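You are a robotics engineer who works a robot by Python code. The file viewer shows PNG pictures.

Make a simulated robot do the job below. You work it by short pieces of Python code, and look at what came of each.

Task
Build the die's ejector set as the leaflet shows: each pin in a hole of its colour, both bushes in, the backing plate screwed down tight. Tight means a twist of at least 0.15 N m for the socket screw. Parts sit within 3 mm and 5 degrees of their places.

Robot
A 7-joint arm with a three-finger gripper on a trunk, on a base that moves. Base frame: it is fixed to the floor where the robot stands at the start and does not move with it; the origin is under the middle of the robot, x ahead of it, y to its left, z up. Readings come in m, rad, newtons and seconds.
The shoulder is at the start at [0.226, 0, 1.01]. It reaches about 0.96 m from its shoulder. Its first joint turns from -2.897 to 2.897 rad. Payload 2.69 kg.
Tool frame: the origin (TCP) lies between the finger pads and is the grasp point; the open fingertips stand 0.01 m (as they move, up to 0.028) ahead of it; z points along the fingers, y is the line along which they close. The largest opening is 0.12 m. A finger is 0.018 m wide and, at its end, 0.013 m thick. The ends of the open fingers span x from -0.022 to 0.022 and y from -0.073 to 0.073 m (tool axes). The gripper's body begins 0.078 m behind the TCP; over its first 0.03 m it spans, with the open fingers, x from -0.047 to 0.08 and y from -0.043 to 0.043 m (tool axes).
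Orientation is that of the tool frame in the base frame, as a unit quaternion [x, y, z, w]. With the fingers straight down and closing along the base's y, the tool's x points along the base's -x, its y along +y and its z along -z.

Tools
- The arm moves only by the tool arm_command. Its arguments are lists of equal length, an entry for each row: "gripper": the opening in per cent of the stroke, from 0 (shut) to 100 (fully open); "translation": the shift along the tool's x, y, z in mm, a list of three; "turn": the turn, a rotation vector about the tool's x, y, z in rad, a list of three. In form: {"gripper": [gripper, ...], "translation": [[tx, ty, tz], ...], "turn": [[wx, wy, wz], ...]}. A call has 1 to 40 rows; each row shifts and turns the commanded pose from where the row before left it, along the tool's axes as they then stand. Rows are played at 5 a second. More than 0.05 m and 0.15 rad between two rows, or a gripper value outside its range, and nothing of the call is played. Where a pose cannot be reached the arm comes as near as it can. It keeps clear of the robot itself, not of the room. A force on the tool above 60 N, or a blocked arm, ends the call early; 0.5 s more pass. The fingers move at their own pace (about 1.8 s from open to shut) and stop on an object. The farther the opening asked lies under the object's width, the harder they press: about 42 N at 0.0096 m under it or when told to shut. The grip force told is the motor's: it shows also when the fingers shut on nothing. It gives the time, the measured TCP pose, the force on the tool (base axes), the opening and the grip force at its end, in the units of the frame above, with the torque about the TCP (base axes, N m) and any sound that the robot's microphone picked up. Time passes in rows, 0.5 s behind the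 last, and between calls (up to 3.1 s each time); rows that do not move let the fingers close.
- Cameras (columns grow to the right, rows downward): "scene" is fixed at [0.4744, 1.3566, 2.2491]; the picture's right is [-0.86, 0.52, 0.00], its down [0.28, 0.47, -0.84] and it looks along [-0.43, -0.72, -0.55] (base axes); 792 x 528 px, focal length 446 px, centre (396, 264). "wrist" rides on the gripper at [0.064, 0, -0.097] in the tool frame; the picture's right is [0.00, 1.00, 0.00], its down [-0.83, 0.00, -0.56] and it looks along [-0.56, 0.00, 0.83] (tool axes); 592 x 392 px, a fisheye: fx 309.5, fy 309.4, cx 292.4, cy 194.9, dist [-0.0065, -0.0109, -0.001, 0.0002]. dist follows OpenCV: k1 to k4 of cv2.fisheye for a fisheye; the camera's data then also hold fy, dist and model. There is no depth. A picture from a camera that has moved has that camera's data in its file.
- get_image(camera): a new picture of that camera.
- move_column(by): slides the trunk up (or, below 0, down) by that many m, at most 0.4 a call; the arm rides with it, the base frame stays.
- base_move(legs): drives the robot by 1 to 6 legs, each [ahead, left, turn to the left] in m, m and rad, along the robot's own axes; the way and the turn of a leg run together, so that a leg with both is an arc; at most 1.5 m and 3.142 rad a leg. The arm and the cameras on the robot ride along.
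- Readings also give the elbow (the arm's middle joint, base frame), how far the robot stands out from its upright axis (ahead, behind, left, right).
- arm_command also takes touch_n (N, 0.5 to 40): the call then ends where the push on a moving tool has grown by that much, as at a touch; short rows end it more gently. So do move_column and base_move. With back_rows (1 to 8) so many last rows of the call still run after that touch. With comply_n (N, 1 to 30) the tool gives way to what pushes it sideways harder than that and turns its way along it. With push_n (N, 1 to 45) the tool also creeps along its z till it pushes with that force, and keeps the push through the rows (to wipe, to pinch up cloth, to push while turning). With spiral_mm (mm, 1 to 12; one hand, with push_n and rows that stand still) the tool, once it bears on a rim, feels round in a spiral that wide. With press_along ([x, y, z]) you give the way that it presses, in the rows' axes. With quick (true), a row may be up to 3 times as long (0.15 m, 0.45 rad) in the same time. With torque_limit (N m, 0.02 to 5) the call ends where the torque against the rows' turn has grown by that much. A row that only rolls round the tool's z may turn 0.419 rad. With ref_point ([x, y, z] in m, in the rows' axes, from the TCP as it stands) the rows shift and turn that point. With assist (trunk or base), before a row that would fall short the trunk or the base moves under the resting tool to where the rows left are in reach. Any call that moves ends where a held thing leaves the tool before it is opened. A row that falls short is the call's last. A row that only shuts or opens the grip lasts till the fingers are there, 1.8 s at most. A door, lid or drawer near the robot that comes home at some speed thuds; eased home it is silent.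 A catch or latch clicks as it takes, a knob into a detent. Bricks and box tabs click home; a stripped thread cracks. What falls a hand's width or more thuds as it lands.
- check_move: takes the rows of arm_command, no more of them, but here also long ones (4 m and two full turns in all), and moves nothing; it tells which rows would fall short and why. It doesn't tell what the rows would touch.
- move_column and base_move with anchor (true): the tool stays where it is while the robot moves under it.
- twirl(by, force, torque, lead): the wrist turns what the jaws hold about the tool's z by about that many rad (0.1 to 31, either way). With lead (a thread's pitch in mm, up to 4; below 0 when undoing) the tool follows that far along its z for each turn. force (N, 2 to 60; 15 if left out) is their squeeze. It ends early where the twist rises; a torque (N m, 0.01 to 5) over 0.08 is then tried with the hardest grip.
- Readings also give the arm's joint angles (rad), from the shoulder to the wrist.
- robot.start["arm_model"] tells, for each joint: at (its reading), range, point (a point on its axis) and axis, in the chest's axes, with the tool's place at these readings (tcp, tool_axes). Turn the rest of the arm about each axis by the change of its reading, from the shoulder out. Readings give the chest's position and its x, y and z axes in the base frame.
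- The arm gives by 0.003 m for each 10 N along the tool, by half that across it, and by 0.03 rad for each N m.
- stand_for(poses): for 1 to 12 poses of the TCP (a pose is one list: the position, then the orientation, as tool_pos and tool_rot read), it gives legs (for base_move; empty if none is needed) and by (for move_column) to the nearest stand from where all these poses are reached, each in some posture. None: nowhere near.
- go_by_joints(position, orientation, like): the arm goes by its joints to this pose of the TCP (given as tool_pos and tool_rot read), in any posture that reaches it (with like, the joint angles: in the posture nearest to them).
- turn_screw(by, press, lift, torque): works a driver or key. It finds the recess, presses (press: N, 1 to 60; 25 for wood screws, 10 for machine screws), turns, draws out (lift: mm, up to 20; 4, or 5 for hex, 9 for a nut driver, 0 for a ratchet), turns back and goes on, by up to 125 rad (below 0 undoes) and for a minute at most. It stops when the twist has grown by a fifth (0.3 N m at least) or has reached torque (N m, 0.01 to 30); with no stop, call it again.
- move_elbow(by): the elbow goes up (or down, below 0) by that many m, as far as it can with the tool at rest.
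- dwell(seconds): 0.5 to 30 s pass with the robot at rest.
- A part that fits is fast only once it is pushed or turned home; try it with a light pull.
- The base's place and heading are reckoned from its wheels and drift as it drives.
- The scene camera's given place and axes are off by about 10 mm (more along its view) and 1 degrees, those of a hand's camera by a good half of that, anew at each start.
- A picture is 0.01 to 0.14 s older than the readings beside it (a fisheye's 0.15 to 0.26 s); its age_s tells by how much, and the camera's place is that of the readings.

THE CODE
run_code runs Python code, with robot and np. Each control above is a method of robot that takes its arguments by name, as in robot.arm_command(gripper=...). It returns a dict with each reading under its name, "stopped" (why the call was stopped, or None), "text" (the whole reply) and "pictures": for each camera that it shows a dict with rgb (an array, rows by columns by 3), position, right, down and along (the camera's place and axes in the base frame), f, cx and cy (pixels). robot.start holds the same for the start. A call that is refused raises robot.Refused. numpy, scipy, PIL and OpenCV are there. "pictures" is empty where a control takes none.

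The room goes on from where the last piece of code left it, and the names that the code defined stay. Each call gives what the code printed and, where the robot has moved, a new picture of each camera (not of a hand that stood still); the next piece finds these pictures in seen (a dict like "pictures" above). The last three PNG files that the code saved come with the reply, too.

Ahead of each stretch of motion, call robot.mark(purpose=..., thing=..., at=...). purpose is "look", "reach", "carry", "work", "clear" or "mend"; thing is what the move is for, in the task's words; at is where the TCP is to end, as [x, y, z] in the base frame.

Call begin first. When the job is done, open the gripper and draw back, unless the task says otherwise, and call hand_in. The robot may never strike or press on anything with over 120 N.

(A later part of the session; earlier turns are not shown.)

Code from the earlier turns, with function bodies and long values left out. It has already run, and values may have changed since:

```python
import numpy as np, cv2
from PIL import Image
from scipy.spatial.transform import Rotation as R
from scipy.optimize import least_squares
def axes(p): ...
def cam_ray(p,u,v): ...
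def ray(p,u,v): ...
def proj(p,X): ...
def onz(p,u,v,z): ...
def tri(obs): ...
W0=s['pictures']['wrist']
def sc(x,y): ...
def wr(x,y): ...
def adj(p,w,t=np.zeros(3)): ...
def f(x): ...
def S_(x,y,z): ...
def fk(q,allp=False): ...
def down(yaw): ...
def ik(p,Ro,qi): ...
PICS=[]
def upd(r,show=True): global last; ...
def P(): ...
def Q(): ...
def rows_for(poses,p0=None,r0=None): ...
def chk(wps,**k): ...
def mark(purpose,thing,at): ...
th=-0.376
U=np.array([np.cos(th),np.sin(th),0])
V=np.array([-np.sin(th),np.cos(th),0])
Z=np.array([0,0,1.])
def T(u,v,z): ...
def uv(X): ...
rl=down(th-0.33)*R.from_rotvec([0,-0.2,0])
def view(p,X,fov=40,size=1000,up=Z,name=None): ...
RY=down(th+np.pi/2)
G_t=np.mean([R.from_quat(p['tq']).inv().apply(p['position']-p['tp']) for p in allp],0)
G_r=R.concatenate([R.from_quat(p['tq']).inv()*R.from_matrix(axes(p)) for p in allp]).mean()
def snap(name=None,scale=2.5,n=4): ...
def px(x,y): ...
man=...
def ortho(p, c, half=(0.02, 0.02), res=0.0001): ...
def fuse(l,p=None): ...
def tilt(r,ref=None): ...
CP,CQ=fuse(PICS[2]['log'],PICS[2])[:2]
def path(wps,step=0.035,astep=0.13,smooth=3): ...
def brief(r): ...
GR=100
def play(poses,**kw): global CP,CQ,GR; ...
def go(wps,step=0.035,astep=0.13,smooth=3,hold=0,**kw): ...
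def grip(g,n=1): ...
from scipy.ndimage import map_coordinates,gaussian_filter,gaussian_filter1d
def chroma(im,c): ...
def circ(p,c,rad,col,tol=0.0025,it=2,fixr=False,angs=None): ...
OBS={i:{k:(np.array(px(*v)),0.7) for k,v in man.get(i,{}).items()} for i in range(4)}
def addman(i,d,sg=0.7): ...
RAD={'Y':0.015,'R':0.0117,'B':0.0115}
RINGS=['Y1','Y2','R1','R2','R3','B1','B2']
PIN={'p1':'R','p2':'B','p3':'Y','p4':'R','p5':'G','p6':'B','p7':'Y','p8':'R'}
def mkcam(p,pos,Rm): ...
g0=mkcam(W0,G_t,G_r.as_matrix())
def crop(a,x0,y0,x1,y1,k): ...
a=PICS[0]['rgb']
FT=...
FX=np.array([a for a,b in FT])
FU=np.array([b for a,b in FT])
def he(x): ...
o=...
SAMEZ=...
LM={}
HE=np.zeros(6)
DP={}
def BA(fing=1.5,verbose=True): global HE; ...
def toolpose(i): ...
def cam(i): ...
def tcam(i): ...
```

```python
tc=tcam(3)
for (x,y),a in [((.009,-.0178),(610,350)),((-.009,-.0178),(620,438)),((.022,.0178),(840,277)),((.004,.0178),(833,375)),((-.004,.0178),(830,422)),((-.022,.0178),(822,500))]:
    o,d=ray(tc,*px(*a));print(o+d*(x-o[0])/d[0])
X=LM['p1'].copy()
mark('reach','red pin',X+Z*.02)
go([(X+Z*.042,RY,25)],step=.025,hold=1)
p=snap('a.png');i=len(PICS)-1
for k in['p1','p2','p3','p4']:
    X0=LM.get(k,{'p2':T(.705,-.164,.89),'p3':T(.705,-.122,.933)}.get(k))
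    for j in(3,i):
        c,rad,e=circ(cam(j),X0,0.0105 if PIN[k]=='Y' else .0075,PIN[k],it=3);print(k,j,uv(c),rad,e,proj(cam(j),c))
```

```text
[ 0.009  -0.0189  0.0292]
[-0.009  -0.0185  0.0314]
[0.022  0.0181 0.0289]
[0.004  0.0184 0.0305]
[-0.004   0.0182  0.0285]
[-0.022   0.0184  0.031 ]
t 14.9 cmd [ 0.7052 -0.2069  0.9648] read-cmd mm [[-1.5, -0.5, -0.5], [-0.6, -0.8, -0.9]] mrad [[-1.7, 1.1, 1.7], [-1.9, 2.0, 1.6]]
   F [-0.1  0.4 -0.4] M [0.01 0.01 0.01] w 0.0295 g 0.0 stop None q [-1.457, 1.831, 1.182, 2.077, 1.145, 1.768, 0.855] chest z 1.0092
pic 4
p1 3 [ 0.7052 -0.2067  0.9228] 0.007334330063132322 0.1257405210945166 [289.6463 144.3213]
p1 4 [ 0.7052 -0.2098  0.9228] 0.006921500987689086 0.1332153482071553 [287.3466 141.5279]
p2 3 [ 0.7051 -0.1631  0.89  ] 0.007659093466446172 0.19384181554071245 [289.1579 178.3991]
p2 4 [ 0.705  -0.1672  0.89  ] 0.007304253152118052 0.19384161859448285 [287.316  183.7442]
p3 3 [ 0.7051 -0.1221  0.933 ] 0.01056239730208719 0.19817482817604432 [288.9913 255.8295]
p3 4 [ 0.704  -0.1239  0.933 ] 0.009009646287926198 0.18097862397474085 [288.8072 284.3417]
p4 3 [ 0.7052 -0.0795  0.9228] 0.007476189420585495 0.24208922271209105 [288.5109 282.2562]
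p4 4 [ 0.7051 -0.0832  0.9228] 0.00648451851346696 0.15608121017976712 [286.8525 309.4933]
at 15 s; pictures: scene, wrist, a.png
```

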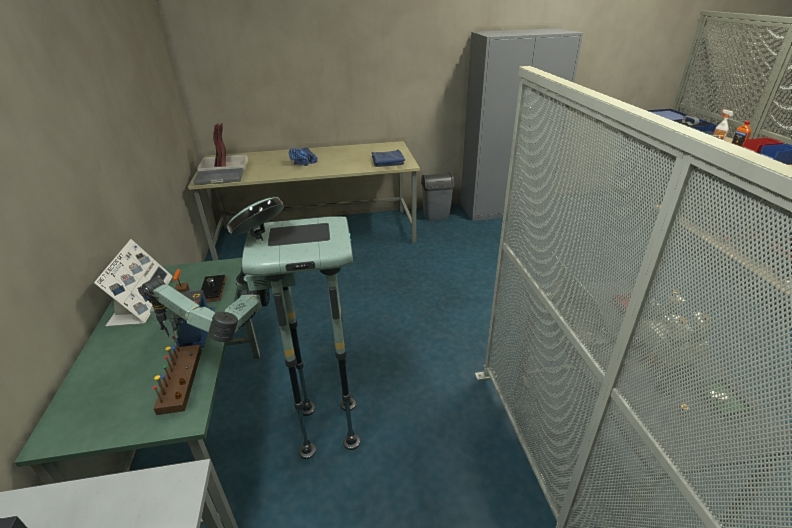

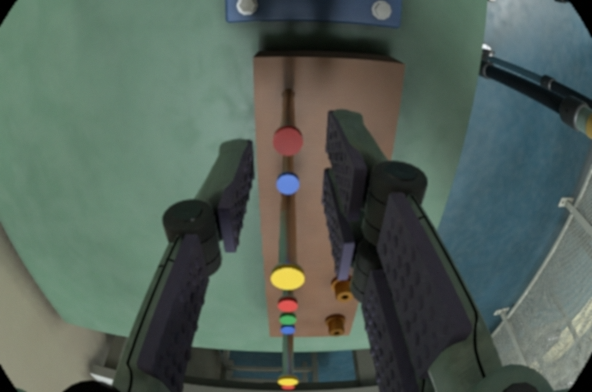

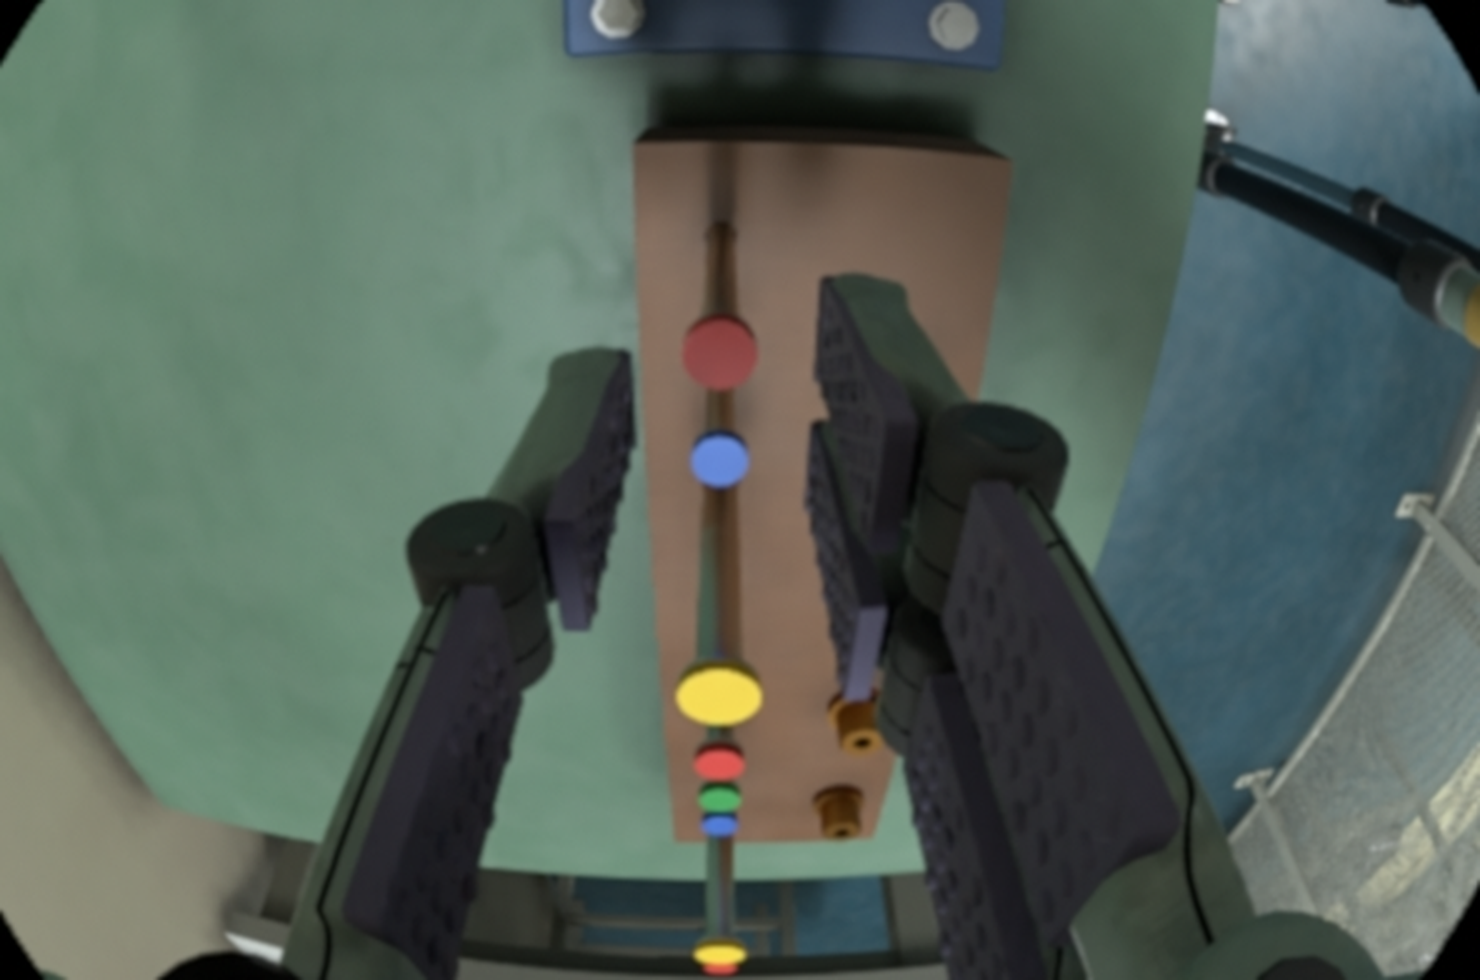

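```python
r=robot.get_image(camera='wrist')['pictures']['wrist'];print(r['position'],PICS[4]['position'],r['along'],PICS[4]['along'])
for im in(r['rgb'],seen['wrist']['rgb'],PICS[4]['rgb']):
    c=dict(cam(4),rgb=im);print([uv(circ(c,X0,.007,col,it=3)[0]) for X0,col in[(T(.705,-.21,.9228),'R'),(T(.705,-.167,.89),'B')]])
for j in(3,4):
    a,b,ps,rs=fuse(PICS[j]['log'],PICS[j]);print(uv(np.array(ps)),[tilt(x) for x in rs])
OBS[4]={}
addman(4,{'k1':(1010,158),'k2':(635,143),'k3':(872,838),'k4':(675,840),'bolt1':(954,25),'d1':(1002,68),'u1':(862,742),'u2':(843,831),'d2':(567,56),'bolt2':(617,13)})
addman(3,{'k4':(680,803),'d2':(592,101),'bolt2':(637,65)})
SAMEZ[7].append('bolt2');SAMEZ[8].append('d2')
for k,a in[('p1',(287.35,141.53)),('p2',(287.3,183.74)),('p3',px(719,696)),('p4',px(719,765)),('p5',px(719,800)),('p7',px(719,955))]: OBS[4][k]=(np.array(a),.3 if k in('p1','p2') else .7)
BA()
```

```text
[ 0.5563 -0.5115  1.0613] [ 0.5563 -0.5115  1.0613] [ 0.198   0.5179 -0.8322] [ 0.198   0.5179 -0.8322]
[array([ 0.7052, -0.2099,  0.9228]), array([ 0.705 , -0.1672,  0.89  ])]
[array([ 0.7051, -0.2099,  0.9228]), array([ 0.705 , -0.1672,  0.89  ])]
[array([ 0.7052, -0.2098,  0.9228]), array([ 0.705 , -0.1672,  0.89  ])]
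[[ 0.7051 -0.2252  1.0095]
 [ 0.7061 -0.2253  1.0089]
 [ 0.7049 -0.2249  1.01  ]] [array([-0.0028, -0.0005,  0.0017]), array([-0.0013, -0.001 ,  0.0008]), array([-0.0008, -0.0003,  0.0024])]
[[ 0.7037 -0.2074  0.9643]
 [ 0.7046 -0.2076  0.9639]
 [ 0.7048 -0.2067  0.9652]] [array([-0.0017,  0.0011,  0.0017]), array([-0.0019,  0.002 ,  0.0016]), array([-0.0015,  0.0011,  0.0046])]
HE [-6.08  0.08  9.11  2.8   9.25 -3.12] sd [0.38 0.44 0.47 1.77 2.28 1.8 ] cost 415.55395782325996 110
0 dp [-1.   0.6 -0.6] [-0.7  1.   3. ] rms 2.12 {'p6': [-6.8, -13.5], 'p7': [2.5, -1.8], 'k1': [-1.1, -3.0], 'k2': [-1.4, -2.3], 'k3': [0.5, -1.6], 'bolt3': [1.5, 0.1], 'kb2': [-1.5, -0.3], 'd1': [1.3, 1.6]}
1 dp [0.  0.6 0.2] [ 0.6 -0.1  0.3] rms 0.38 {}
2 dp [ 0.3 -0.7 -0.1] [-0.3  0.9 -0.6] rms 0.48 {}
3 dp [ 0.4 -0.1 -2.8] [-1.  -0.8 -0.5] rms 3.64 {'p2': [-0.1, 0.9], 'p6': [-0.4, -16.9], 'k4': [0.1, 12.6]}
4 dp [0.4 1.1 1.7] [ 1.  -0.5 -0.6] rms 2.26 {'k3': [-0.9, -1.9], 'k4': [-0.3, 12.4]}
Y1 [ 0.6541 -0.4752  0.9496] [0.4 0.5 0.8]
R1 [ 0.6506 -0.4167  0.9496] [0.4 0.5 0.8]
B1 [ 0.6829 -0.4366  0.9496] [0.4 0.5 0.8]
B2 [ 0.6735 -0.3862  0.9496] [0.4 0.5 0.8]
R2 [ 0.7202 -0.4353  0.9496] [0.5 0.5 0.8]
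R3 [ 0.7189 -0.3849  0.9496] [0.5 0.5 0.8]
Y2 [ 0.7175 -0.3497  0.9496] [0.5 0.5 0.8]
H2 [ 0.6562 -0.3512  0.9496] [0.6 0.7 0.8]
T1 [ 0.6863 -0.5054  0.9496] [0.5 0.6 0.8]
T2 [ 0.6846 -0.3199  0.9496] [0.7 0.7 0.8]
c1 [ 0.6313 -0.5185  0.9496] [0.6 0.7 0.8]
c2 [ 0.6298 -0.3073  0.9496] [0.7 0.7 0.8]
c3 [ 0.7393 -0.3073  0.9496] [0.9 0.8 0.8]
p1 [ 0.7056 -0.2056  0.9181] [0.6 0.8 1.4]
p4 [ 0.7051 -0.0777  0.9181] [0.9 1.6 1.4]
p5 [ 0.7052 -0.0331  0.9007] [1.7 3.4 2.8]
p6 [0.7061 0.0508 0.8288] [18.1 45.6 38.6]
p7 [0.7058 0.0705 0.9179] [3.2 7.3 3.7]
k1 [ 0.6157 -0.232   0.8142] [1.2 1.3 4. ]
k2 [ 0.7325 -0.2314  0.8142] [1.  0.8 4. ]
k3 [0.6157 0.139  0.8142] [1.8 5.8 4. ]
bolt1 [ 0.6334 -0.2746  0.8031] [0.8 0.7 2.2]
bolt3 [ 0.634  -0.551   0.8023] [0.8 1.  2.2]
u1 [ 0.6441 -0.0008  0.8508] [1.2 3.4 2.9]
u2 [0.6435 0.0746 0.8508] [1.5 4.2 2.9]
L1 [ 0.9486 -0.5007  0.7987] [2.  1.1 2.5]
kb1 [ 0.7906 -0.7757  0.837 ] [1.1 2.2 2.6]
kb2 [ 0.7905 -0.7164  0.837 ] [1.2 1.8 2.6]
kb3 [ 0.8488 -0.7159  0.837 ] [1.4 1.9 2.6]
d1 [ 0.6163 -0.2623  0.8023] [0.9 0.8 1.9]
d3 [ 0.6173 -0.5643  0.8027] [0.9 0.9 1.9]
c4 [ 0.7419 -0.5175  0.9496] [0.6 0.6 0.8]
p2 [ 0.7057 -0.1274  0.8287] [ 8.7 21.8 38.6]
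p3 [ 0.7053 -0.1096  0.9179] [1.5 3.6 3.7]
k4 [0.7336 0.1845 0.8142] [18.9 42.4  4. ]
d2 [ 0.755  -0.2604  0.802 ] [0.8 0.7 2. ]
bolt2 [ 0.7386 -0.2736  0.8027] [0.7 0.7 2.2]
at 15 s; pictures: none, as the robot has not moved
```

```python
for k,z in dict(p1=.9228,p2=.89,p3=.933,p4=.9228,p6=.89,p7=.933,k1=.833,k2=.833,k3=.833,k4=.833).items(): LM[k]=onz(cam(3),*OBS[3][k][0],z)
DP.clear();BA(verbose=False);BA()
```

```text
HE [-5.63 -0.42  8.49  2.47 11.64  0.12] sd [0.36 0.43 0.48 1.61 2.05 1.63] cost 43.01761074650382 110
HE [-5.63 -0.42  8.49  2.47 11.64  0.12] sd [0.36 0.43 0.48 1.61 2.05 1.63] cost 43.0176107464981 110
0 dp [-0.4  0.2 -0.2] [-0.4  0.1  1.8] rms 0.39 {'kb2': [-1.4, -0.3]}
1 dp [-0.1  0.3  0. ] [ 0.2  0.2 -0. ] rms 0.34 {}
2 dp [ 0.2 -0.3 -0. ] [ 0.4  0.5 -1. ] rms 0.37 {}
3 dp [ 0.3 -0.7 -1.2] [-0.8  0.1  0.2] rms 0.21 {}
4 dp [0.1 0.5 4.1] [ 0.6 -0.2 -0.5] rms 0.26 {}
Y1 [ 0.654  -0.4751  0.9506] [0.4 0.4 0.7]
R1 [ 0.6506 -0.4167  0.9506] [0.4 0.4 0.7]
B1 [ 0.6829 -0.4367  0.9506] [0.4 0.4 0.7]
B2 [ 0.6736 -0.3864  0.9506] [0.4 0.4 0.7]
R2 [ 0.7202 -0.4355  0.9506] [0.4 0.4 0.7]
R3 [ 0.7189 -0.3852  0.9506] [0.4 0.4 0.7]
Y2 [ 0.7177 -0.35    0.9506] [0.4 0.4 0.7]
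H2 [ 0.6564 -0.3514  0.9506] [0.6 0.6 0.7]
T1 [ 0.6861 -0.5054  0.9506] [0.5 0.6 0.7]
T2 [ 0.685  -0.3201  0.9506] [0.6 0.6 0.7]
c1 [ 0.6311 -0.5183  0.9506] [0.6 0.7 0.7]
c2 [ 0.6301 -0.3073  0.9506] [0.6 0.7 0.7]
c3 [ 0.7397 -0.3076  0.9506] [0.8 0.7 0.7]
p1 [ 0.7053 -0.2071  0.9219] [0.5 0.7 1.2]
p4 [ 0.705  -0.0801  0.9219] [0.8 1.4 1.2]
p5 [ 0.7051 -0.0349  0.904 ] [1.5 3.  2.5]
p6 [0.7052 0.0084 0.8891] [1.3 2.4 2. ]
p7 [0.7053 0.0487 0.9307] [1.9 3.9 2.2]
k1 [ 0.6193 -0.2355  0.8314] [0.7 0.8 2.1]
k2 [ 0.73   -0.235   0.8314] [0.7 0.6 2.1]
k3 [0.6188 0.1198 0.8314] [1.2 3.2 2.1]
bolt1 [ 0.6326 -0.2754  0.8051] [0.6 0.6 1.7]
bolt3 [ 0.6336 -0.5505  0.8051] [0.8 0.8 1.7]
u1 [ 0.644  -0.0015  0.8537] [1.1 2.9 2.5]
u2 [0.6436 0.074  0.8537] [1.3 3.6 2.5]
L1 [ 0.9482 -0.5008  0.7992] [1.9 1.  2.4]
kb1 [ 0.7899 -0.7753  0.8368] [1.1 2.1 2.5]
kb2 [ 0.79   -0.716   0.8368] [1.1 1.7 2.5]
kb3 [ 0.8483 -0.7156  0.8368] [1.4 1.9 2.5]
d1 [ 0.6148 -0.2628  0.8022] [0.7 0.7 1.7]
d3 [ 0.6166 -0.5639  0.8022] [0.8 0.8 1.7]
c4 [ 0.7415 -0.5177  0.9506] [0.5 0.5 0.7]
p2 [ 0.7052 -0.1636  0.8891] [0.6 1.1 2. ]
p3 [ 0.7051 -0.1211  0.9306] [0.9 2.  2.2]
k4 [0.7299 0.1192 0.8314] [1.8 3.2 2.1]
d2 [ 0.7547 -0.2614  0.8022] [0.7 0.7 1.7]
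bolt2 [ 0.7378 -0.2748  0.8051] [0.6 0.7 1.7]
at 15 s; pictures: none, as the robot has not moved
```

```python
r=robot.dwell(seconds=0.5);upd(r,False);brief(r)
p=snap();c=cam(5)
print([(uv(circ(c,X0,.007,col,it=3)[0]),circ(c,X0,.007,col,it=3)[1]) for X0,col in[(T(.705,-.209,.9228),'R'),(T(.705,-.166,.89),'B')]],p['position'],p['along'])
```

```text
t 15.4 cmd [ 0.7052 -0.2069  0.9648] read-cmd mm [[-1.5, -0.6, -0.3], [-0.7, -0.8, -0.8]] mrad [[-2.8, -0.5, 1.7], [-1.8, 1.9, 1.6]]
   F [-0.5 -0.1 -1.1] M [ 0.   -0.01 -0.01] w 0.0295 g 0.0 stop None q [-1.457, 1.831, 1.182, 2.077, 1.145, 1.768, 0.855] chest z 1.0092
    mean force: [0.15, -0.09, -0.31]
pic 5
[(array([ 0.7052, -0.2098,  0.9228]), np.float64(0.007219454434574139)), (array([ 0.705 , -0.1659,  0.89  ]), np.float64(0.007664300819763071))] [ 0.5562 -0.5116  1.0615] [ 0.1988  0.5182 -0.8318]
at 15 s; pictures: scene, wrist
```

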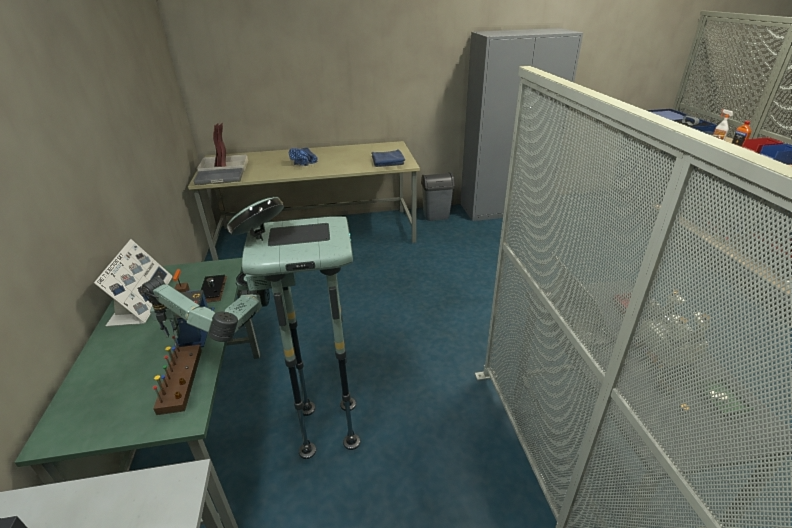

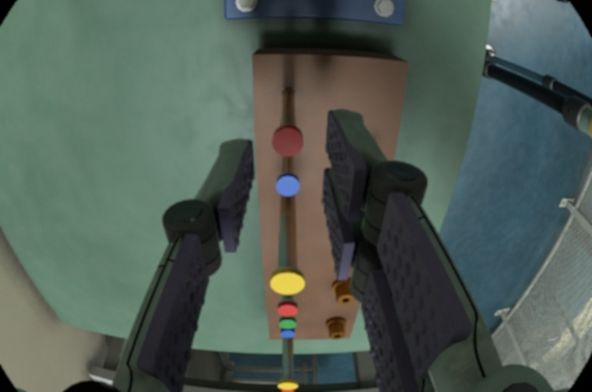

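```python
_snap=snap
def snap(name=None,scale=2.5,rest=True):
    if rest:
        r=robot.dwell(seconds=0.5);upd(r,False);print('rest: mean F',uv(np.array(r['mean force'])).round(2),'w',r['width'],'g',r['grip_force'],'off',(uv(fuse(r)[0]-CP)*1000).round(1),[l for l in r['text'].split('\n') if 'sound' in l.lower() or 'heard' in l.lower()])
    return _snap(name,scale)
LAG={0:np.r_[T(0.003,-.03,0),0,0,-.02],1:np.r_[T(.012,-.032,0),(rl*down(th).inv()).as_rotvec()/9],2:np.r_[T(-.065,.095,-.055)/14,(RY*rl.inv()).as_rotvec()/14],3:np.r_[T(.001,.034,-.002),0,0,0],4:np.r_[T(0,.009,-.0226),0,0,0]}
SG=np.r_[[0.0005]*3,[0.0012]*3]
def white(i):
    C=np.diag(SG**2);m=np.zeros(6)
    if i in LAG: C=C+np.outer(LAG[i],LAG[i])*0.1**2;m=-0.09*LAG[i]
    return m,np.linalg.inv(np.linalg.cholesky(C))
def BA(fing=1.5,verbose=True,show=None):
    global HE
    ids=[i for i in sorted(OBS) if OBS[i]];cnt={}
    for i in ids:
        for k in OBS[i]: cnt.setdefault(k,[]).append(i)
    names=[k for k in cnt if len(cnt[k])>1];ix={k:j for j,k in enumerate(names)}
    for k in names:
        if k not in LM: LM[k]=tri([(cam(i),*OBS[i][k][0]) for i in cnt[k]])[0]
    F={i:fuse(PICS[i]['log'],PICS[i])[:2] for i in ids};WH={i:white(i) for i in ids}
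    FP=np.array([F[i][0] for i in ids]);FR=R.concatenate([F[i][1] for i in ids]);WM=np.array([WH[i][0] for i in ids]);WW=np.array([WH[i][1] for i in ids])
    oo=[(j,ix[k],*OBS[i][k][0],OBS[i][k][1]) for j,i in enumerate(ids) for k in OBS[i] if k in ix];oo=np.array(oo);oj=oo[:,0].astype(int);ok=oo[:,1].astype(int)
    n0=6+6*len(ids);grp=[[ix[k] for k in g if k in ix] for g in SAMEZ];I0=mkcam(W0,np.zeros(3),np.eye(3))
    def f(x,det=False):
        t,r=he(x);L=x[n0:].reshape(-1,3);d=x[6:n0].reshape(-1,6);rt=R.from_rotvec(d[:,3:])*FR
        cp=FP+d[:,:3]+rt.apply(t);cm=(rt*r).as_matrix()
        e=proj(I0,np.einsum('ni,nij->nj',L[ok]-cp[oj],cm[oj]))-oo[:,2:4]
        if det:
            for j,i in enumerate(ids):
                m=oj==j;print(i,'dp',(uv(d[j,:3])*1000).round(1),(uv(d[j,3:])*1000).round(1),'rms',np.sqrt((e[m]**2).mean()).round(2),{names[a]:b.round(1).tolist() for a,b,sg in zip(ok[m],e[m],oo[m,4]) if np.abs(b).max()>2*sg})
        res=[(e/oo[:,4:5]).ravel(),np.einsum('nij,nj->ni',WW,d-WM).ravel(),x[:3]/0.008,x[3:6]/0.01,(proj(mkcam(W0,t,r.as_matrix()),FX)-FU).ravel()/fing]
        for g in grp:
            if len(g)>1: res.append((L[g,2]-L[g,2].mean())/0.0001)
        return np.concatenate(res)
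    x0=np.r_[HE,np.concatenate([DP.get(i,np.zeros(6)) for i in ids]),np.concatenate([LM[k] for k in names])]
    o=least_squares(f,x0,x_scale=0.001,loss='soft_l1',f_scale=2,max_nfev=80);x=o.x;HE=x[:6]
    for j,i in enumerate(ids): DP[i]=x[6+6*j:12+6*j]
    for k in names: LM[k]=x[n0+3*ix[k]:n0+3*ix[k]+3]
    sd=np.sqrt(np.diag(np.linalg.inv(o.jac.T@o.jac)));print('HE',(HE*1000).round(2),'sd',(sd[:6]*1000).round(2),'cost',o.cost,len(o.fun)-len(x))
    if verbose:
        f(x,True)
        for k in names:
            if show is None or k in show: print(k,uv(LM[k]),(sd[n0+3*ix[k]:n0+3*ix[k]+3]*1000).round(1))
def track(i,j,k,half=7):
    # carry landmark k's observation from picture i to picture j by aligning level patches
    ci,cj=cam(i),cam(j);X=onz(ci,*OBS[i][k][0],LM[k][2]);res=max(np.linalg.norm(X-ci['position']),np.linalg.norm(X-cj['position']))/309.5/6
    A=ortho(ci,X,(half*6*res,)*2,res);Bm=ortho(cj,X,((half+6)*6*res,)*2,res)
    m=cv2.matchTemplate(Bm,A,cv2.TM_CCOEFF_NORMED);_,sc_,_,loc=cv2.minMaxLoc(m);c=(np.array(m.shape)-1)/2
    return proj(cj,X-(loc[1]-c[0])*res*U-(loc[0]-c[1])*res*V),sc_
OBS[5]={}
for k in OBS[4]:
    if k in('bolt2','bolt1','p7'): continue
    n,sc_=track(4,5,k);print(k,n,round(sc_,3));OBS[5][k]=(n,OBS[4][k][1])
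BA()
```

```text
k1 [406.5921  60.7288] 0.99
k2 [252.6507  54.6096] 0.988
k3 [348.9415 337.4476] 0.996
k4 [269.289  338.1862] 0.995
d1 [403.6205  24.6544] 0.971
u1 [345.145  299.3265] 0.984
u2 [337.3205 334.9762] 0.968
d2 [224.9442  18.9646] 0.989
p1 [284.5919 140.5696] 0.945
p2 [287.5057 185.1317] 0.707
p3 [286.8979 279.4648] 0.282
p4 [286.9093 309.9884] 0.979
p5 [286.9301 323.553 ] 0.991
HE [-6.06 -0.39  9.11  0.92 11.89 -0.96] sd [0.37 0.41 0.48 1.62 2.22 1.8 ] cost 45.122702984779075 136
0 dp [-0.1 -1.2  0. ] [-0.1 -0.   0.4] rms 0.4 {'kb2': [-1.4, -0.2]}
1 dp [-0.6  1.7  0. ] [0.2 1.2 1.7] rms 0.33 {}
2 dp [ 0.1 -0.2  0.2] [ 1.   0.1 -4.7] rms 0.34 {}
3 dp [ 0.3 -3.4 -0.3] [-0.3  0.4  0.3] rms 0.29 {}
4 dp [ 0.2 -2.5  6. ] [ 0.2  0.3 -0.3] rms 0.18 {}
5 dp [-0.3  0.3  0.3] [-0.5 -1.1 -0.7] rms 0.68 {'p1': [1.5, 0.2], 'p3': [-0.3, 2.7]}
Y1 [ 0.6545 -0.4753  0.952 ] [0.4 0.5 0.7]
R1 [ 0.6513 -0.4174  0.952 ] [0.4 0.5 0.7]
B1 [ 0.6832 -0.4372  0.952 ] [0.4 0.5 0.7]
B2 [ 0.6741 -0.3873  0.952 ] [0.5 0.5 0.7]
R2 [ 0.7202 -0.4361  0.952 ] [0.5 0.5 0.7]
R3 [ 0.7191 -0.3862  0.952 ] [0.5 0.5 0.7]
Y2 [ 0.7178 -0.3512  0.952 ] [0.5 0.5 0.7]
H2 [ 0.6571 -0.3525  0.952 ] [0.6 0.7 0.7]
T1 [ 0.6862 -0.5054  0.952 ] [0.6 0.7 0.7]
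T2 [ 0.6854 -0.3215  0.952 ] [0.7 0.7 0.7]
c1 [ 0.6317 -0.5181  0.952 ] [0.6 0.7 0.7]
c2 [ 0.631  -0.3088  0.952 ] [0.6 0.8 0.7]
c3 [ 0.7398 -0.3091  0.952 ] [0.8 0.8 0.7]
p1 [ 0.7055 -0.21    0.9242] [0.5 0.6 1.1]
p4 [ 0.7049 -0.0841  0.9242] [0.7 1.3 1.1]
p5 [ 0.7048 -0.0407  0.9079] [1.4 2.9 2.3]
p6 [0.7049 0.0023 0.8929] [1.3 2.3 1.9]
p7 [0.705  0.044  0.9329] [1.9 3.9 2.1]
k1 [ 0.6204 -0.2382  0.8356] [0.7 0.7 1.9]
k2 [ 0.7296 -0.2374  0.8356] [0.6 0.6 1.9]
k3 [0.6194 0.1131 0.8356] [1.2 3.1 1.9]
bolt1 [ 0.6334 -0.2775  0.8087] [0.7 0.7 1.7]
bolt3 [ 0.6343 -0.5496  0.8087] [0.8 0.9 1.7]
u1 [ 0.6446 -0.0079  0.8584] [1.  2.7 2.3]
u2 [0.6441 0.0663 0.8584] [1.3 3.4 2.3]
L1 [ 0.9458 -0.5008  0.8024] [2.  1.1 2.4]
kb1 [ 0.7893 -0.7724  0.84  ] [1.1 2.4 2.6]
kb2 [ 0.7893 -0.7137  0.84  ] [1.1 1.9 2.6]
kb3 [ 0.847  -0.7132  0.84  ] [1.4 2.1 2.6]
d1 [ 0.6155 -0.2649  0.8062] [0.7 0.7 1.7]
d3 [ 0.6176 -0.5628  0.8062] [0.9 0.9 1.7]
c4 [ 0.741  -0.5176  0.952 ] [0.6 0.7 0.7]
p2 [ 0.705  -0.1673  0.8929] [0.6 1.1 1.9]
p3 [ 0.705  -0.125   0.9329] [1.  2.1 2.1]
k4 [0.7291 0.1124 0.8356] [1.7 3.  1.9]
d2 [ 0.7541 -0.2635  0.8062] [0.6 0.6 1.7]
bolt2 [ 0.7375 -0.2768  0.8087] [0.6 0.7 1.7]
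at 15 s; pictures: none, as the robot has not moved
```

```python
HR={'R':.0072,'B':.0072,'Y':.0103,'G':.0072}
for k in('p1','p2','p3'):
    c,rad,e=circ(cam(5),LM[k],HR[PIN[k]],PIN[k],it=3);OBS[5][k]=(proj(cam(5),c),.3);print(k,uv(c),rad,e)
BA(show=list(PIN))
def off(i=-1): return toolpose(i)[0]-PICS[i]['cmd'][0]
print(uv(off()))
X=LM['p1']+Z*.020
mark('reach','red pin',X)
go([(X-off(),RY,25)],step=.012,smooth=2)
grip(5)
p=snap('a.png')
```

```text
p1 [ 0.7049 -0.2096  0.9242] 0.007124509700580926 0.1793543775669591
p2 [ 0.7048 -0.1669  0.8929] 0.007519477579985992 0.19149559701783392
p3 [ 0.7047 -0.1237  0.9329] 0.010413297121062206 0.13555953402754825
HE [-5.98 -0.49  9.09  0.47 12.48 -1.31] sd [0.37 0.41 0.48 1.61 2.21 1.78] cost 26.5499747266415 136
0 dp [-0.2 -1.1  0.1] [-0.2  0.1  0.2] rms 0.4 {'kb2': [-1.4, -0.2]}
1 dp [-0.6  1.8  0. ] [0.2 1.2 1.7] rms 0.33 {}
2 dp [ 0.1 -0.2  0.2] [ 1.   0.1 -4.9] rms 0.33 {}
3 dp [ 0.2 -3.4 -0.1] [-0.6  0.2  0.2] rms 0.24 {}
4 dp [ 0.  -2.5  6.2] [ 0.1 -0.1 -0.5] rms 0.19 {}
5 dp [-0.   0.1  0. ] [ 0.  -0.3 -0.1] rms 0.22 {}
p1 [ 0.7052 -0.2099  0.9245] [0.5 0.6 1.1]
p4 [ 0.7048 -0.0841  0.9245] [0.7 1.3 1.1]
p5 [ 0.7047 -0.0403  0.9078] [1.4 2.8 2.2]
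p6 [0.7047 0.0023 0.8931] [1.3 2.3 1.9]
p7 [0.7046 0.0407 0.9349] [1.7 3.3 1.8]
p2 [ 0.705  -0.1673  0.8931] [0.6 1.1 1.9]
p3 [ 0.7049 -0.1264  0.9348] [0.8 1.8 1.8]
[-0.0009 -0.0003 -0.0001]
t 16.4 cmd [ 0.7061 -0.2096  0.9446] read-cmd mm [[-1.2, 0.5, -0.3], [-0.5, -0.1, -0.3]] mrad [[-2.8, -0.5, 1.7], [-0.2, -0.3, 3.2]]
   F [0.  0.8 0.4] M [-0.03  0.01 -0.01] w 0.0295 g 0.0 stop None q [-1.456, 1.808, 1.218, 2.107, 1.182, 1.74, 0.841] chest z 1.0093
t 17.4 cmd [ 0.7061 -0.2096  0.9446] read-cmd mm [[-1.2, 0.4, -0.7], [-0.4, -0.3, -1.1]] mrad [[-2.8, -0.5, 1.7], [-1.3, 0.2, 3.6]]
   F [-0.3  0.1 -0.5] M [ 0.01 -0.02  0.  ] w 0.0126 g 27.2 stop None q [-1.456, 1.808, 1.22, 2.107, 1.182, 1.738, 0.841] chest z 1.0092
    mean force: [0.06, 0.02, 0.27]
rest: mean F [ 0.47 -0.1  -0.58] w 0.0126 g 26.1 off [-0.8  0.1 -0.9] []
pic 6
at 18 s; pictures: scene, wrist, a.png
```

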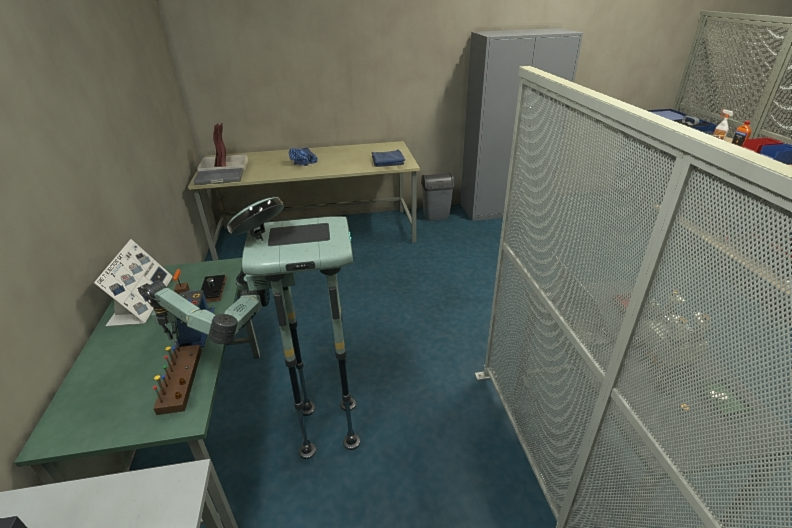

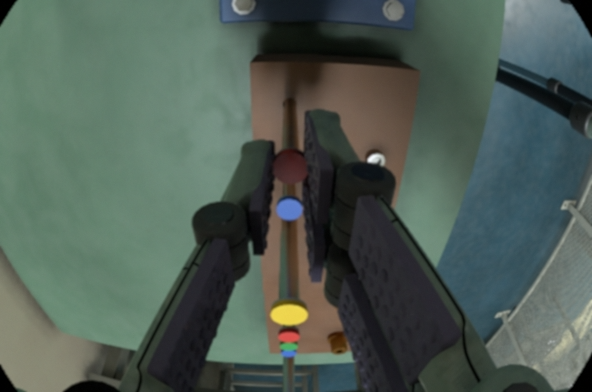

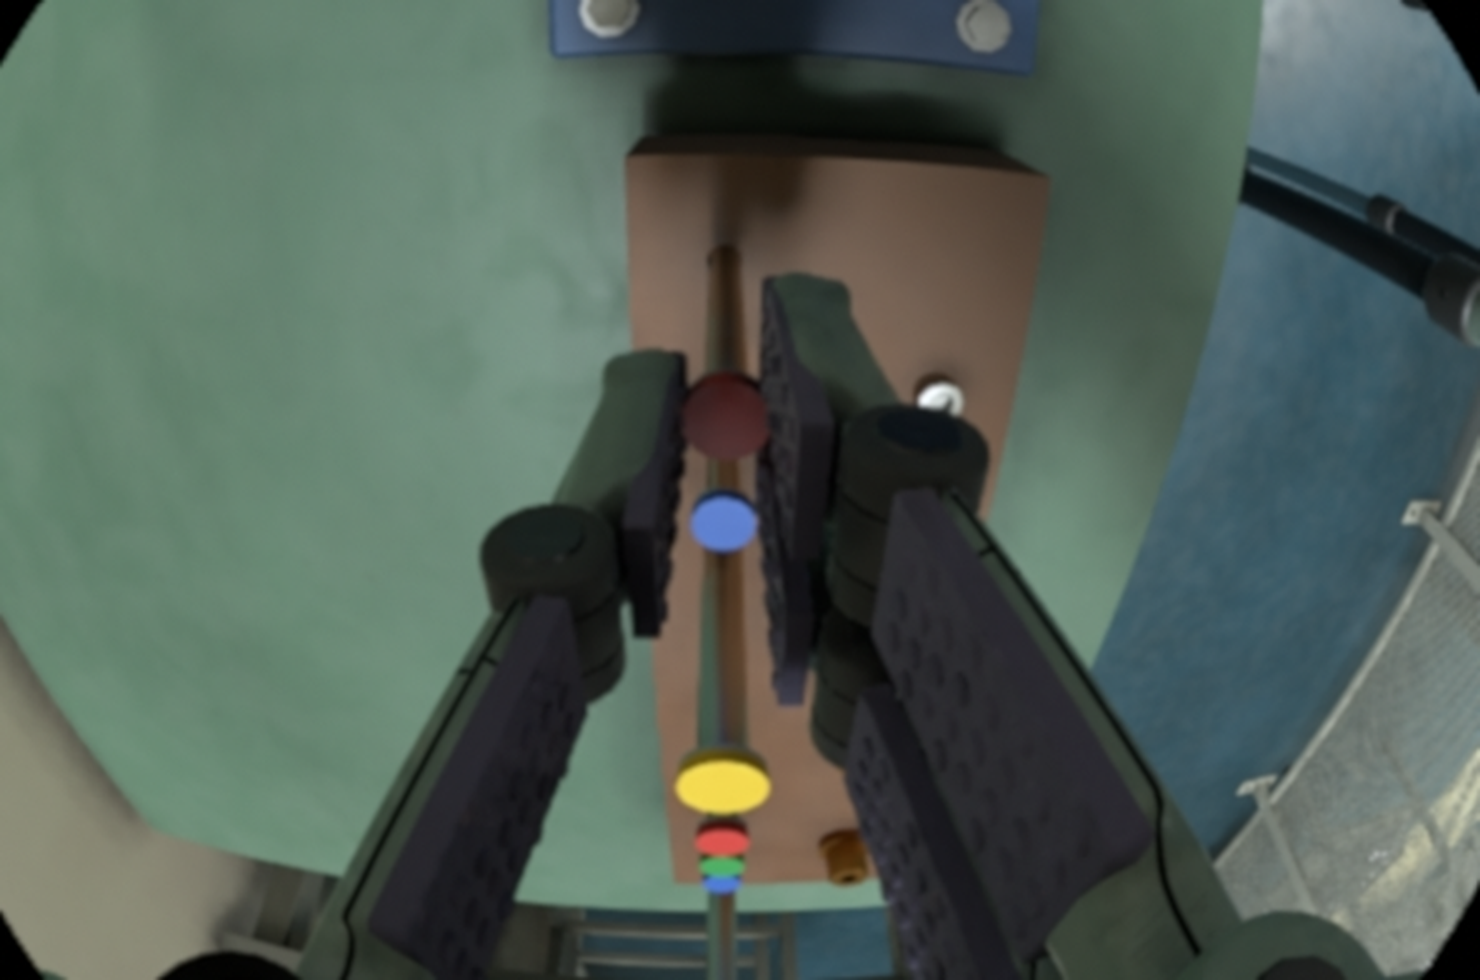

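```python
H=LM['R3'];o_=off()
mark('carry','red pin',H+Z*.031)
a=CP.copy();tgt=np.r_[(H-o_)[:2],1.112]
go([(a+Z*.04,RY,5,.016),(np.r_[a[:2],1.06],RY,5),(np.r_[(a-V*.045)[:2],1.116],RY,5),(tgt,RY,5)])
p=snap('a.png')
Image.fromarray(crop(p['rgb'],230,50,350,200,8)).save('b.png')
```

```text
t 20.9 cmd [ 0.7197 -0.3863  1.112 ] read-cmd mm [[0.5, -1.0, 0.6], [0.1, -1.8, -0.9]] mrad [[3.4, 5.0, 3.4], [2.3, 3.2, 2.7]]
   F [ 1.2 -0.5 -0.4] M [ 0.    0.   -0.02] w 0.0126 g 26.8 stop None q [-0.991, 2.117, 1.03, 1.792, 0.88, 1.895, 0.496] chest z 1.0093
rest: mean F [-0.26 -0.24 -0.63] w 0.0126 g 26.6 off [-0.1 -1.2  0.1] []
pic 7
at 21 s; pictures: scene, wrist, a.png, b.png
```

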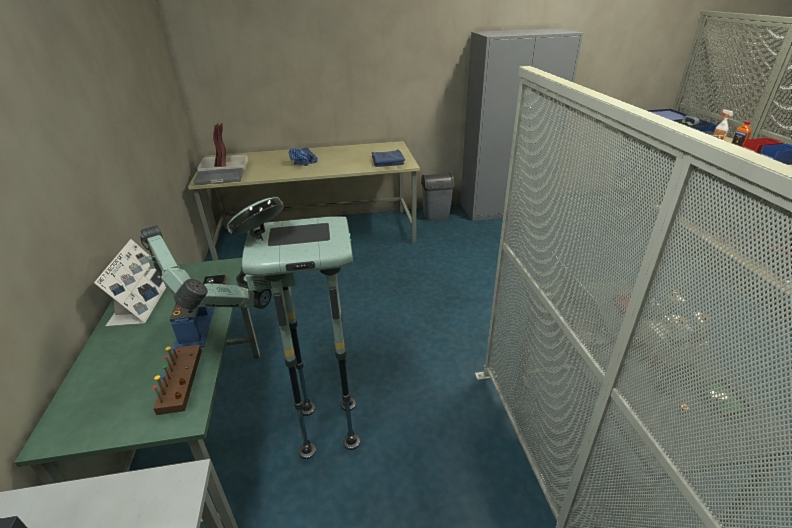

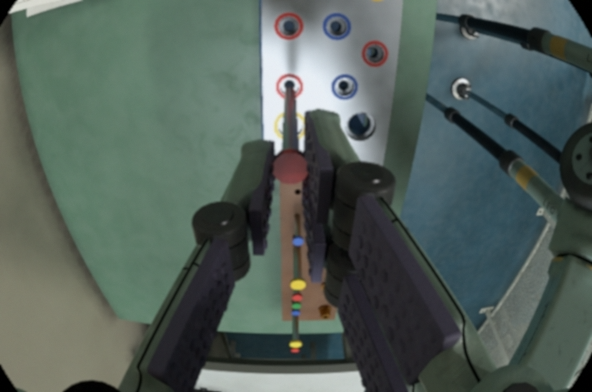

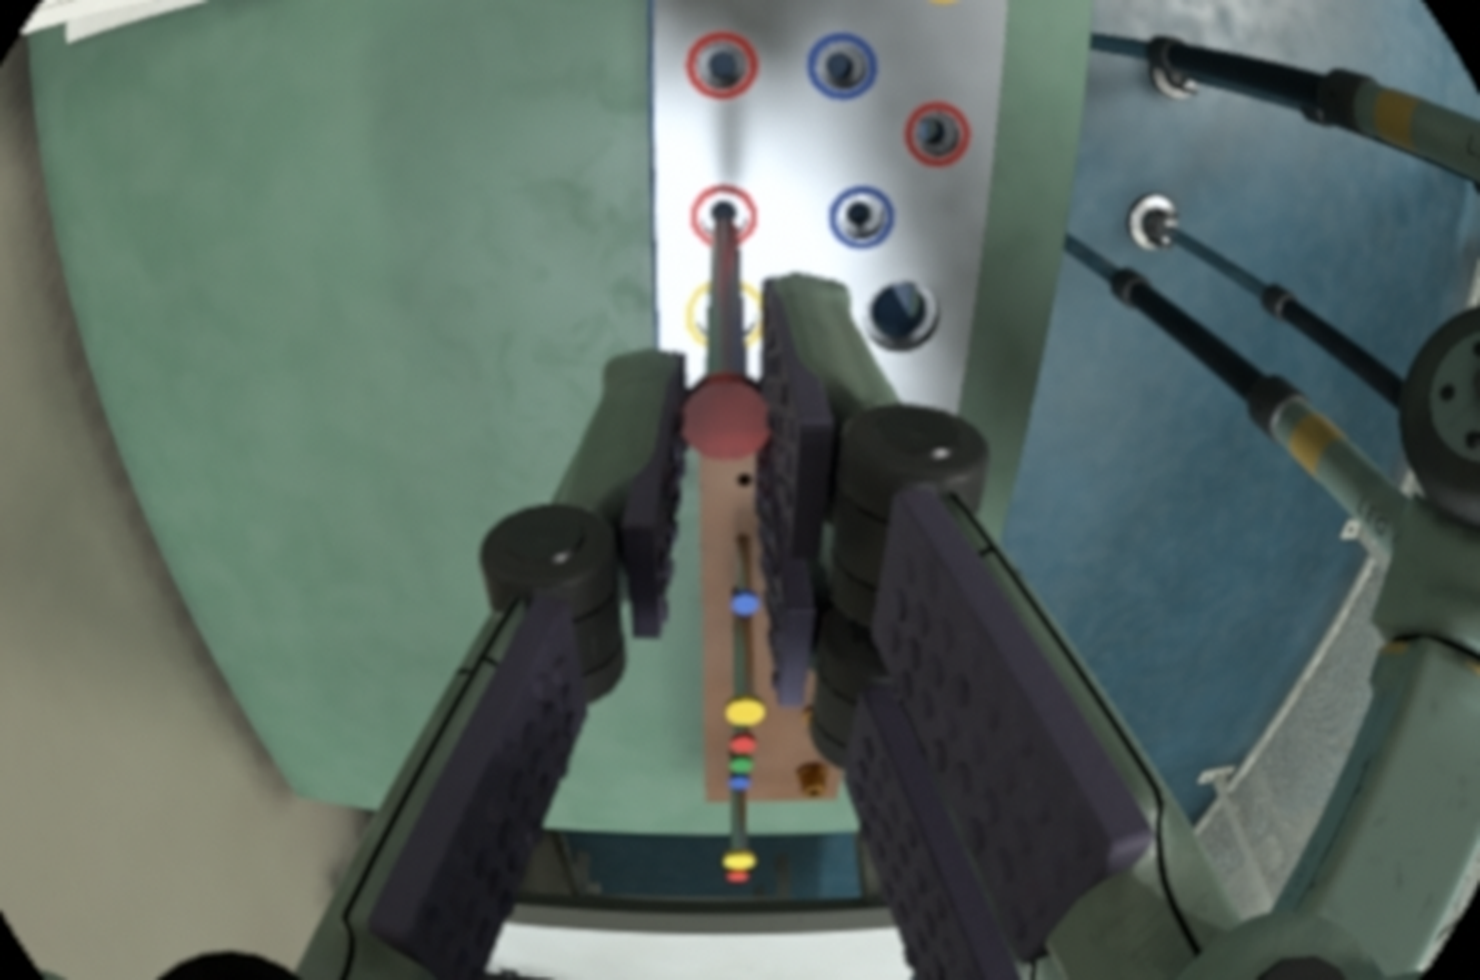

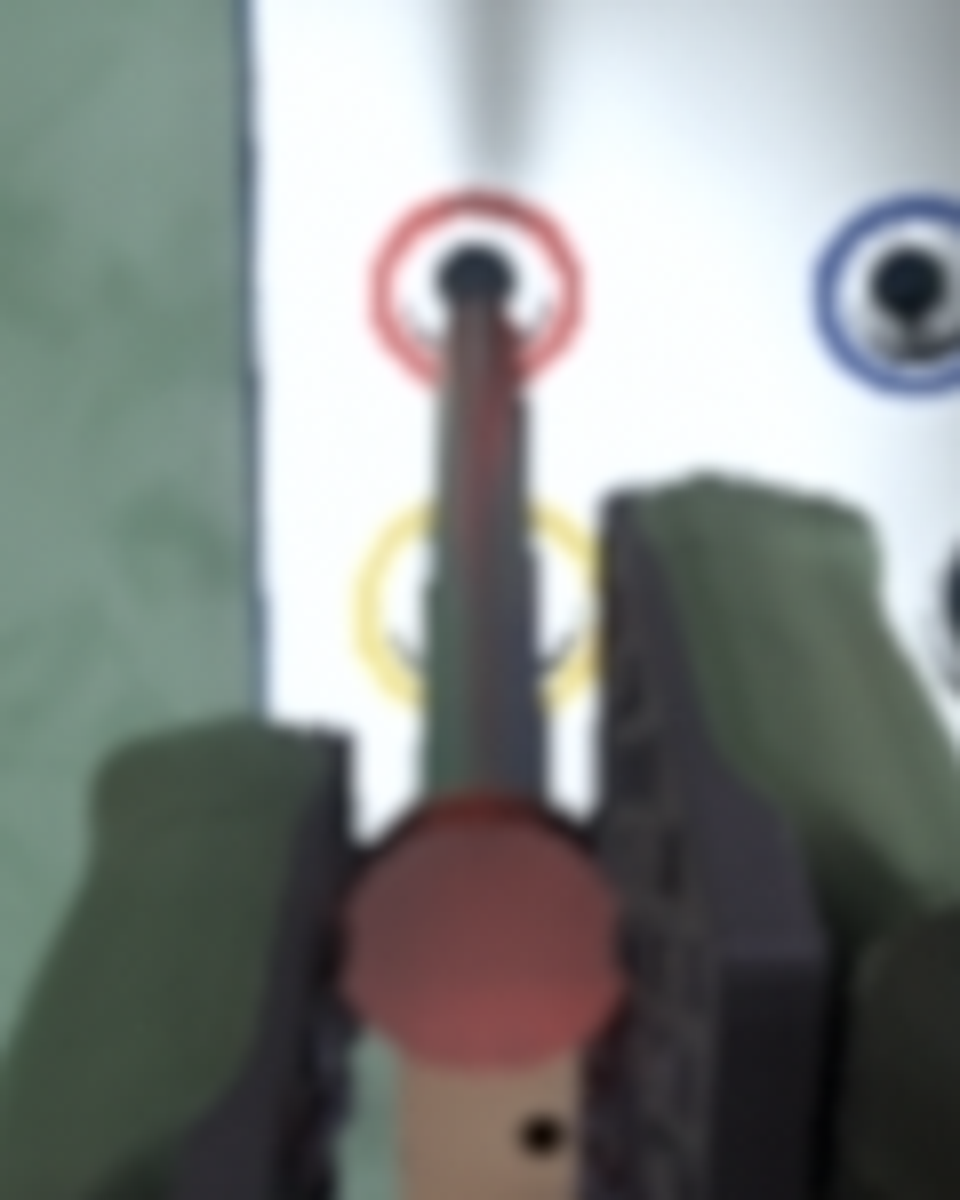

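```python
RAD={'Y':0.0146,'R':0.0114,'B':0.0114}
def addrings(i,ks):
    i=i%len(PICS);OBS.setdefault(i,{});c_=cam(i)
    for k in ks:
        c,rad,e=circ(c_,LM[k],RAD[k[0]],k[0],it=3);print(k,(uv(c-LM[k])*1000).round(1)[:2],round(rad*1000,2),round(e,2),end=' | ')
        if e<0.25 and abs(rad-RAD[k[0]])<.0006: OBS[i][k]=(proj(c_,c),.2)
    print()
def addheads(i,ks):
    i=i%len(PICS);OBS.setdefault(i,{});c_=cam(i)
    for k in ks:
        c,rad,e=circ(c_,LM[k],HR[PIN[k]],PIN[k],it=3);print(k,(uv(c-LM[k])*1000).round(1)[:2],round(rad*1000,2),round(e,2),end=' | ')
        if e<0.35: OBS[i][k]=(proj(c_,c),.4)
    print()
addrings(7,['R1','R2','R3','B1','B2']);addheads(7,['p2','p3']);addheads(6,['p2'])
addman(6,{'k1':(1048,177),'k2':(626,155),'k4':(675,883),'d1':(1034,74),'d2':(553,56),'bolt1':(984,25),'p3':(723,786),'p4':(722,841)})
addman(7,{'k4':(707,801),'k3':(836,800),'p7':(739,861),'p4':(741,746),'H2':(903,316)})
BA(show=RINGS+list(PIN))
tc=tcam(7);a,b=toolpose(7)
print('hole in tool',b.inv().apply(LM['R3']-a),'tilt',tilt(b))
for L in(.11,.115,.12): print(L,(proj(tc,[.0035,0,.02+L])+.5-[230,50])*8)
print('head',(proj(tc,[0,0,.02])+.5-[230,50])*8)
def shaft(i,rows,x0=276,x1=304):
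    g=PICS[i]['rgb'].astype(float);tc=tcam(i)
    for r_ in rows:
        xs=np.arange(x0,x1,.05);v=np.stack([map_coordinates(g[...,c],[np.full_like(xs,r_),xs],order=3) for c in range(3)],1);d=np.linalg.norm(gaussian_filter1d(v,6,axis=0,order=1),axis=1);h=len(xs)//2
        l,rr=xs[:h][d[:h].argmax()],xs[h:][d[h:].argmax()];o,dd=ray(tc,(l+rr)/2,r_);X=o-dd*o[0]/dd[0]
        print(r_,round(l,2),round(rr,2),'y,z',(X[1:]*1000).round(1),'dia',round((rr-l)/np.linalg.norm(proj(tc,X+[0,.001,0])-proj(tc,X)),2))
shaft(7,[100,105,110,125,143])
```

```text
R1 [0.3 0.2] 11.03 0.05 | R2 [0.2 0.2] 11.0 0.05 | R3 [0.2 0.2] 11.15 0.11 | B1 [0.4 0.1] 10.99 0.07 | B2 [0.3 0.1] 11.02 0.12 | 
p2 [0.5 0.3] 7.68 0.48 | p3 [0.6 0.2] 10.46 0.23 | 
p2 [0.1 0.2] 7.51 0.17 | 
HE [-6.01 -0.61  9.08  0.71 13.35 -1.53] sd [0.35 0.36 0.48 1.37 1.75 1.63] cost 31.432680595132656 176
0 dp [-0.2 -1.2 -0. ] [-0.3  0.   0.1] rms 0.41 {'kb2': [-1.4, -0.2]}
1 dp [-0.5  1.7  0. ] [0.2 1.2 1.6] rms 0.34 {}
2 dp [ 0.1 -0.2  0.2] [ 1.  -0.1 -5. ] rms 0.32 {}
3 dp [ 0.3 -3.4 -0. ] [-0.5  0.3  0.2] rms 0.23 {}
4 dp [ 0.1 -2.5  6.3] [ 0.1 -0.1 -0.6] rms 0.2 {}
5 dp [0.  0.1 0. ] [ 0.1 -0.3 -0.2] rms 0.25 {}
6 dp [-0.1  0.1  0. ] [ 0.1 -0.   0.3] rms 0.33 {}
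7 dp [-0.2 -0.1 -0. ] [-0.3  0.2  0. ] rms 0.24 {}
Y1 [ 0.6545 -0.4753  0.9521] [0.4 0.5 0.7]
R1 [ 0.6512 -0.4174  0.9521] [0.4 0.4 0.7]
B1 [ 0.6832 -0.4372  0.9521] [0.4 0.4 0.7]
B2 [ 0.674  -0.3873  0.9521] [0.4 0.4 0.7]
R2 [ 0.7201 -0.436   0.9521] [0.4 0.4 0.7]
R3 [ 0.719  -0.3861  0.9521] [0.4 0.4 0.7]
Y2 [ 0.7177 -0.3512  0.9521] [0.4 0.4 0.7]
p1 [ 0.7053 -0.2097  0.924 ] [0.4 0.5 1. ]
p4 [ 0.7048 -0.0836  0.924 ] [0.7 1.1 1. ]
p5 [ 0.7047 -0.0399  0.9075] [1.3 2.8 2.2]
p6 [0.7045 0.002  0.8934] [1.2 2.  1.6]
p7 [0.7046 0.0424 0.9339] [1.4 2.7 1.5]
p2 [ 0.705  -0.1674  0.8934] [0.6 1.  1.6]
p3 [ 0.7049 -0.1254  0.9339] [0.7 1.5 1.5]
hole in tool [-0.0009 -0.      0.1603] tilt [0.0014 0.0024 0.0028]
0.11 [477.114  326.2357]
0.115 [477.0856 312.8883]
0.12 [477.0589 300.0966]
head [478.159  952.7243]
100 284.05 295.45 y,z [  0.4 116.7] dia 7.69
105 284.05 295.55 y,z [  0.4 105. ] dia 7.36
110 283.95 295.5 y,z [ 0.4 94.5] dia 7.03
125 282.45 296.85 y,z [ 0.3 68.4] dia 7.67
143 282.2 298.2 y,z [ 0.5 44.7] dia 7.42
at 21 s; pictures: none, as the robot has not moved
```

```python
def aim(hole,tip,i=-1):
    a,b=toolpose(i);d=hole-(a+b.apply(tip));d[2]=0;print('correction mm',(uv(d)*1000).round(2));return d
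d=aim(LM['R3'],[0,.0004,.14]);c=CP+d
mark('carry','red pin',np.r_[c[:2],.982])
r=go([(c-Z*.01,RY,5),(np.r_[c[:2],.982],RY,5)],step=.005,smooth=1,touch_n=5)
p=snap('a.png')
```

```text
correction mm [0.38 0.93 0.  ]
t 27.2 cmd [ 0.7201 -0.3853  0.982 ] read-cmd mm [[-0.8, -0.6, -1.4], [-0.7, -1.0, -1.1]] mrad [[2.3, 3.3, 1.7], [2.6, 2.0, 2.0]]
   F [ 0.3  0.2 -0.5] M [ 0.06 -0.01 -0.01] w 0.0126 g 26.5 stop None q [-1.03, 1.957, 1.197, 2.07, 1.051, 1.691, 0.424] chest z 1.0094
rest: mean F [ 0.01  0.52 -0.47] w 0.0126 g 26.3 off [-0.7 -0.8 -1.2] []
pic 8
at 28 s; pictures: scene, wrist, a.png
```

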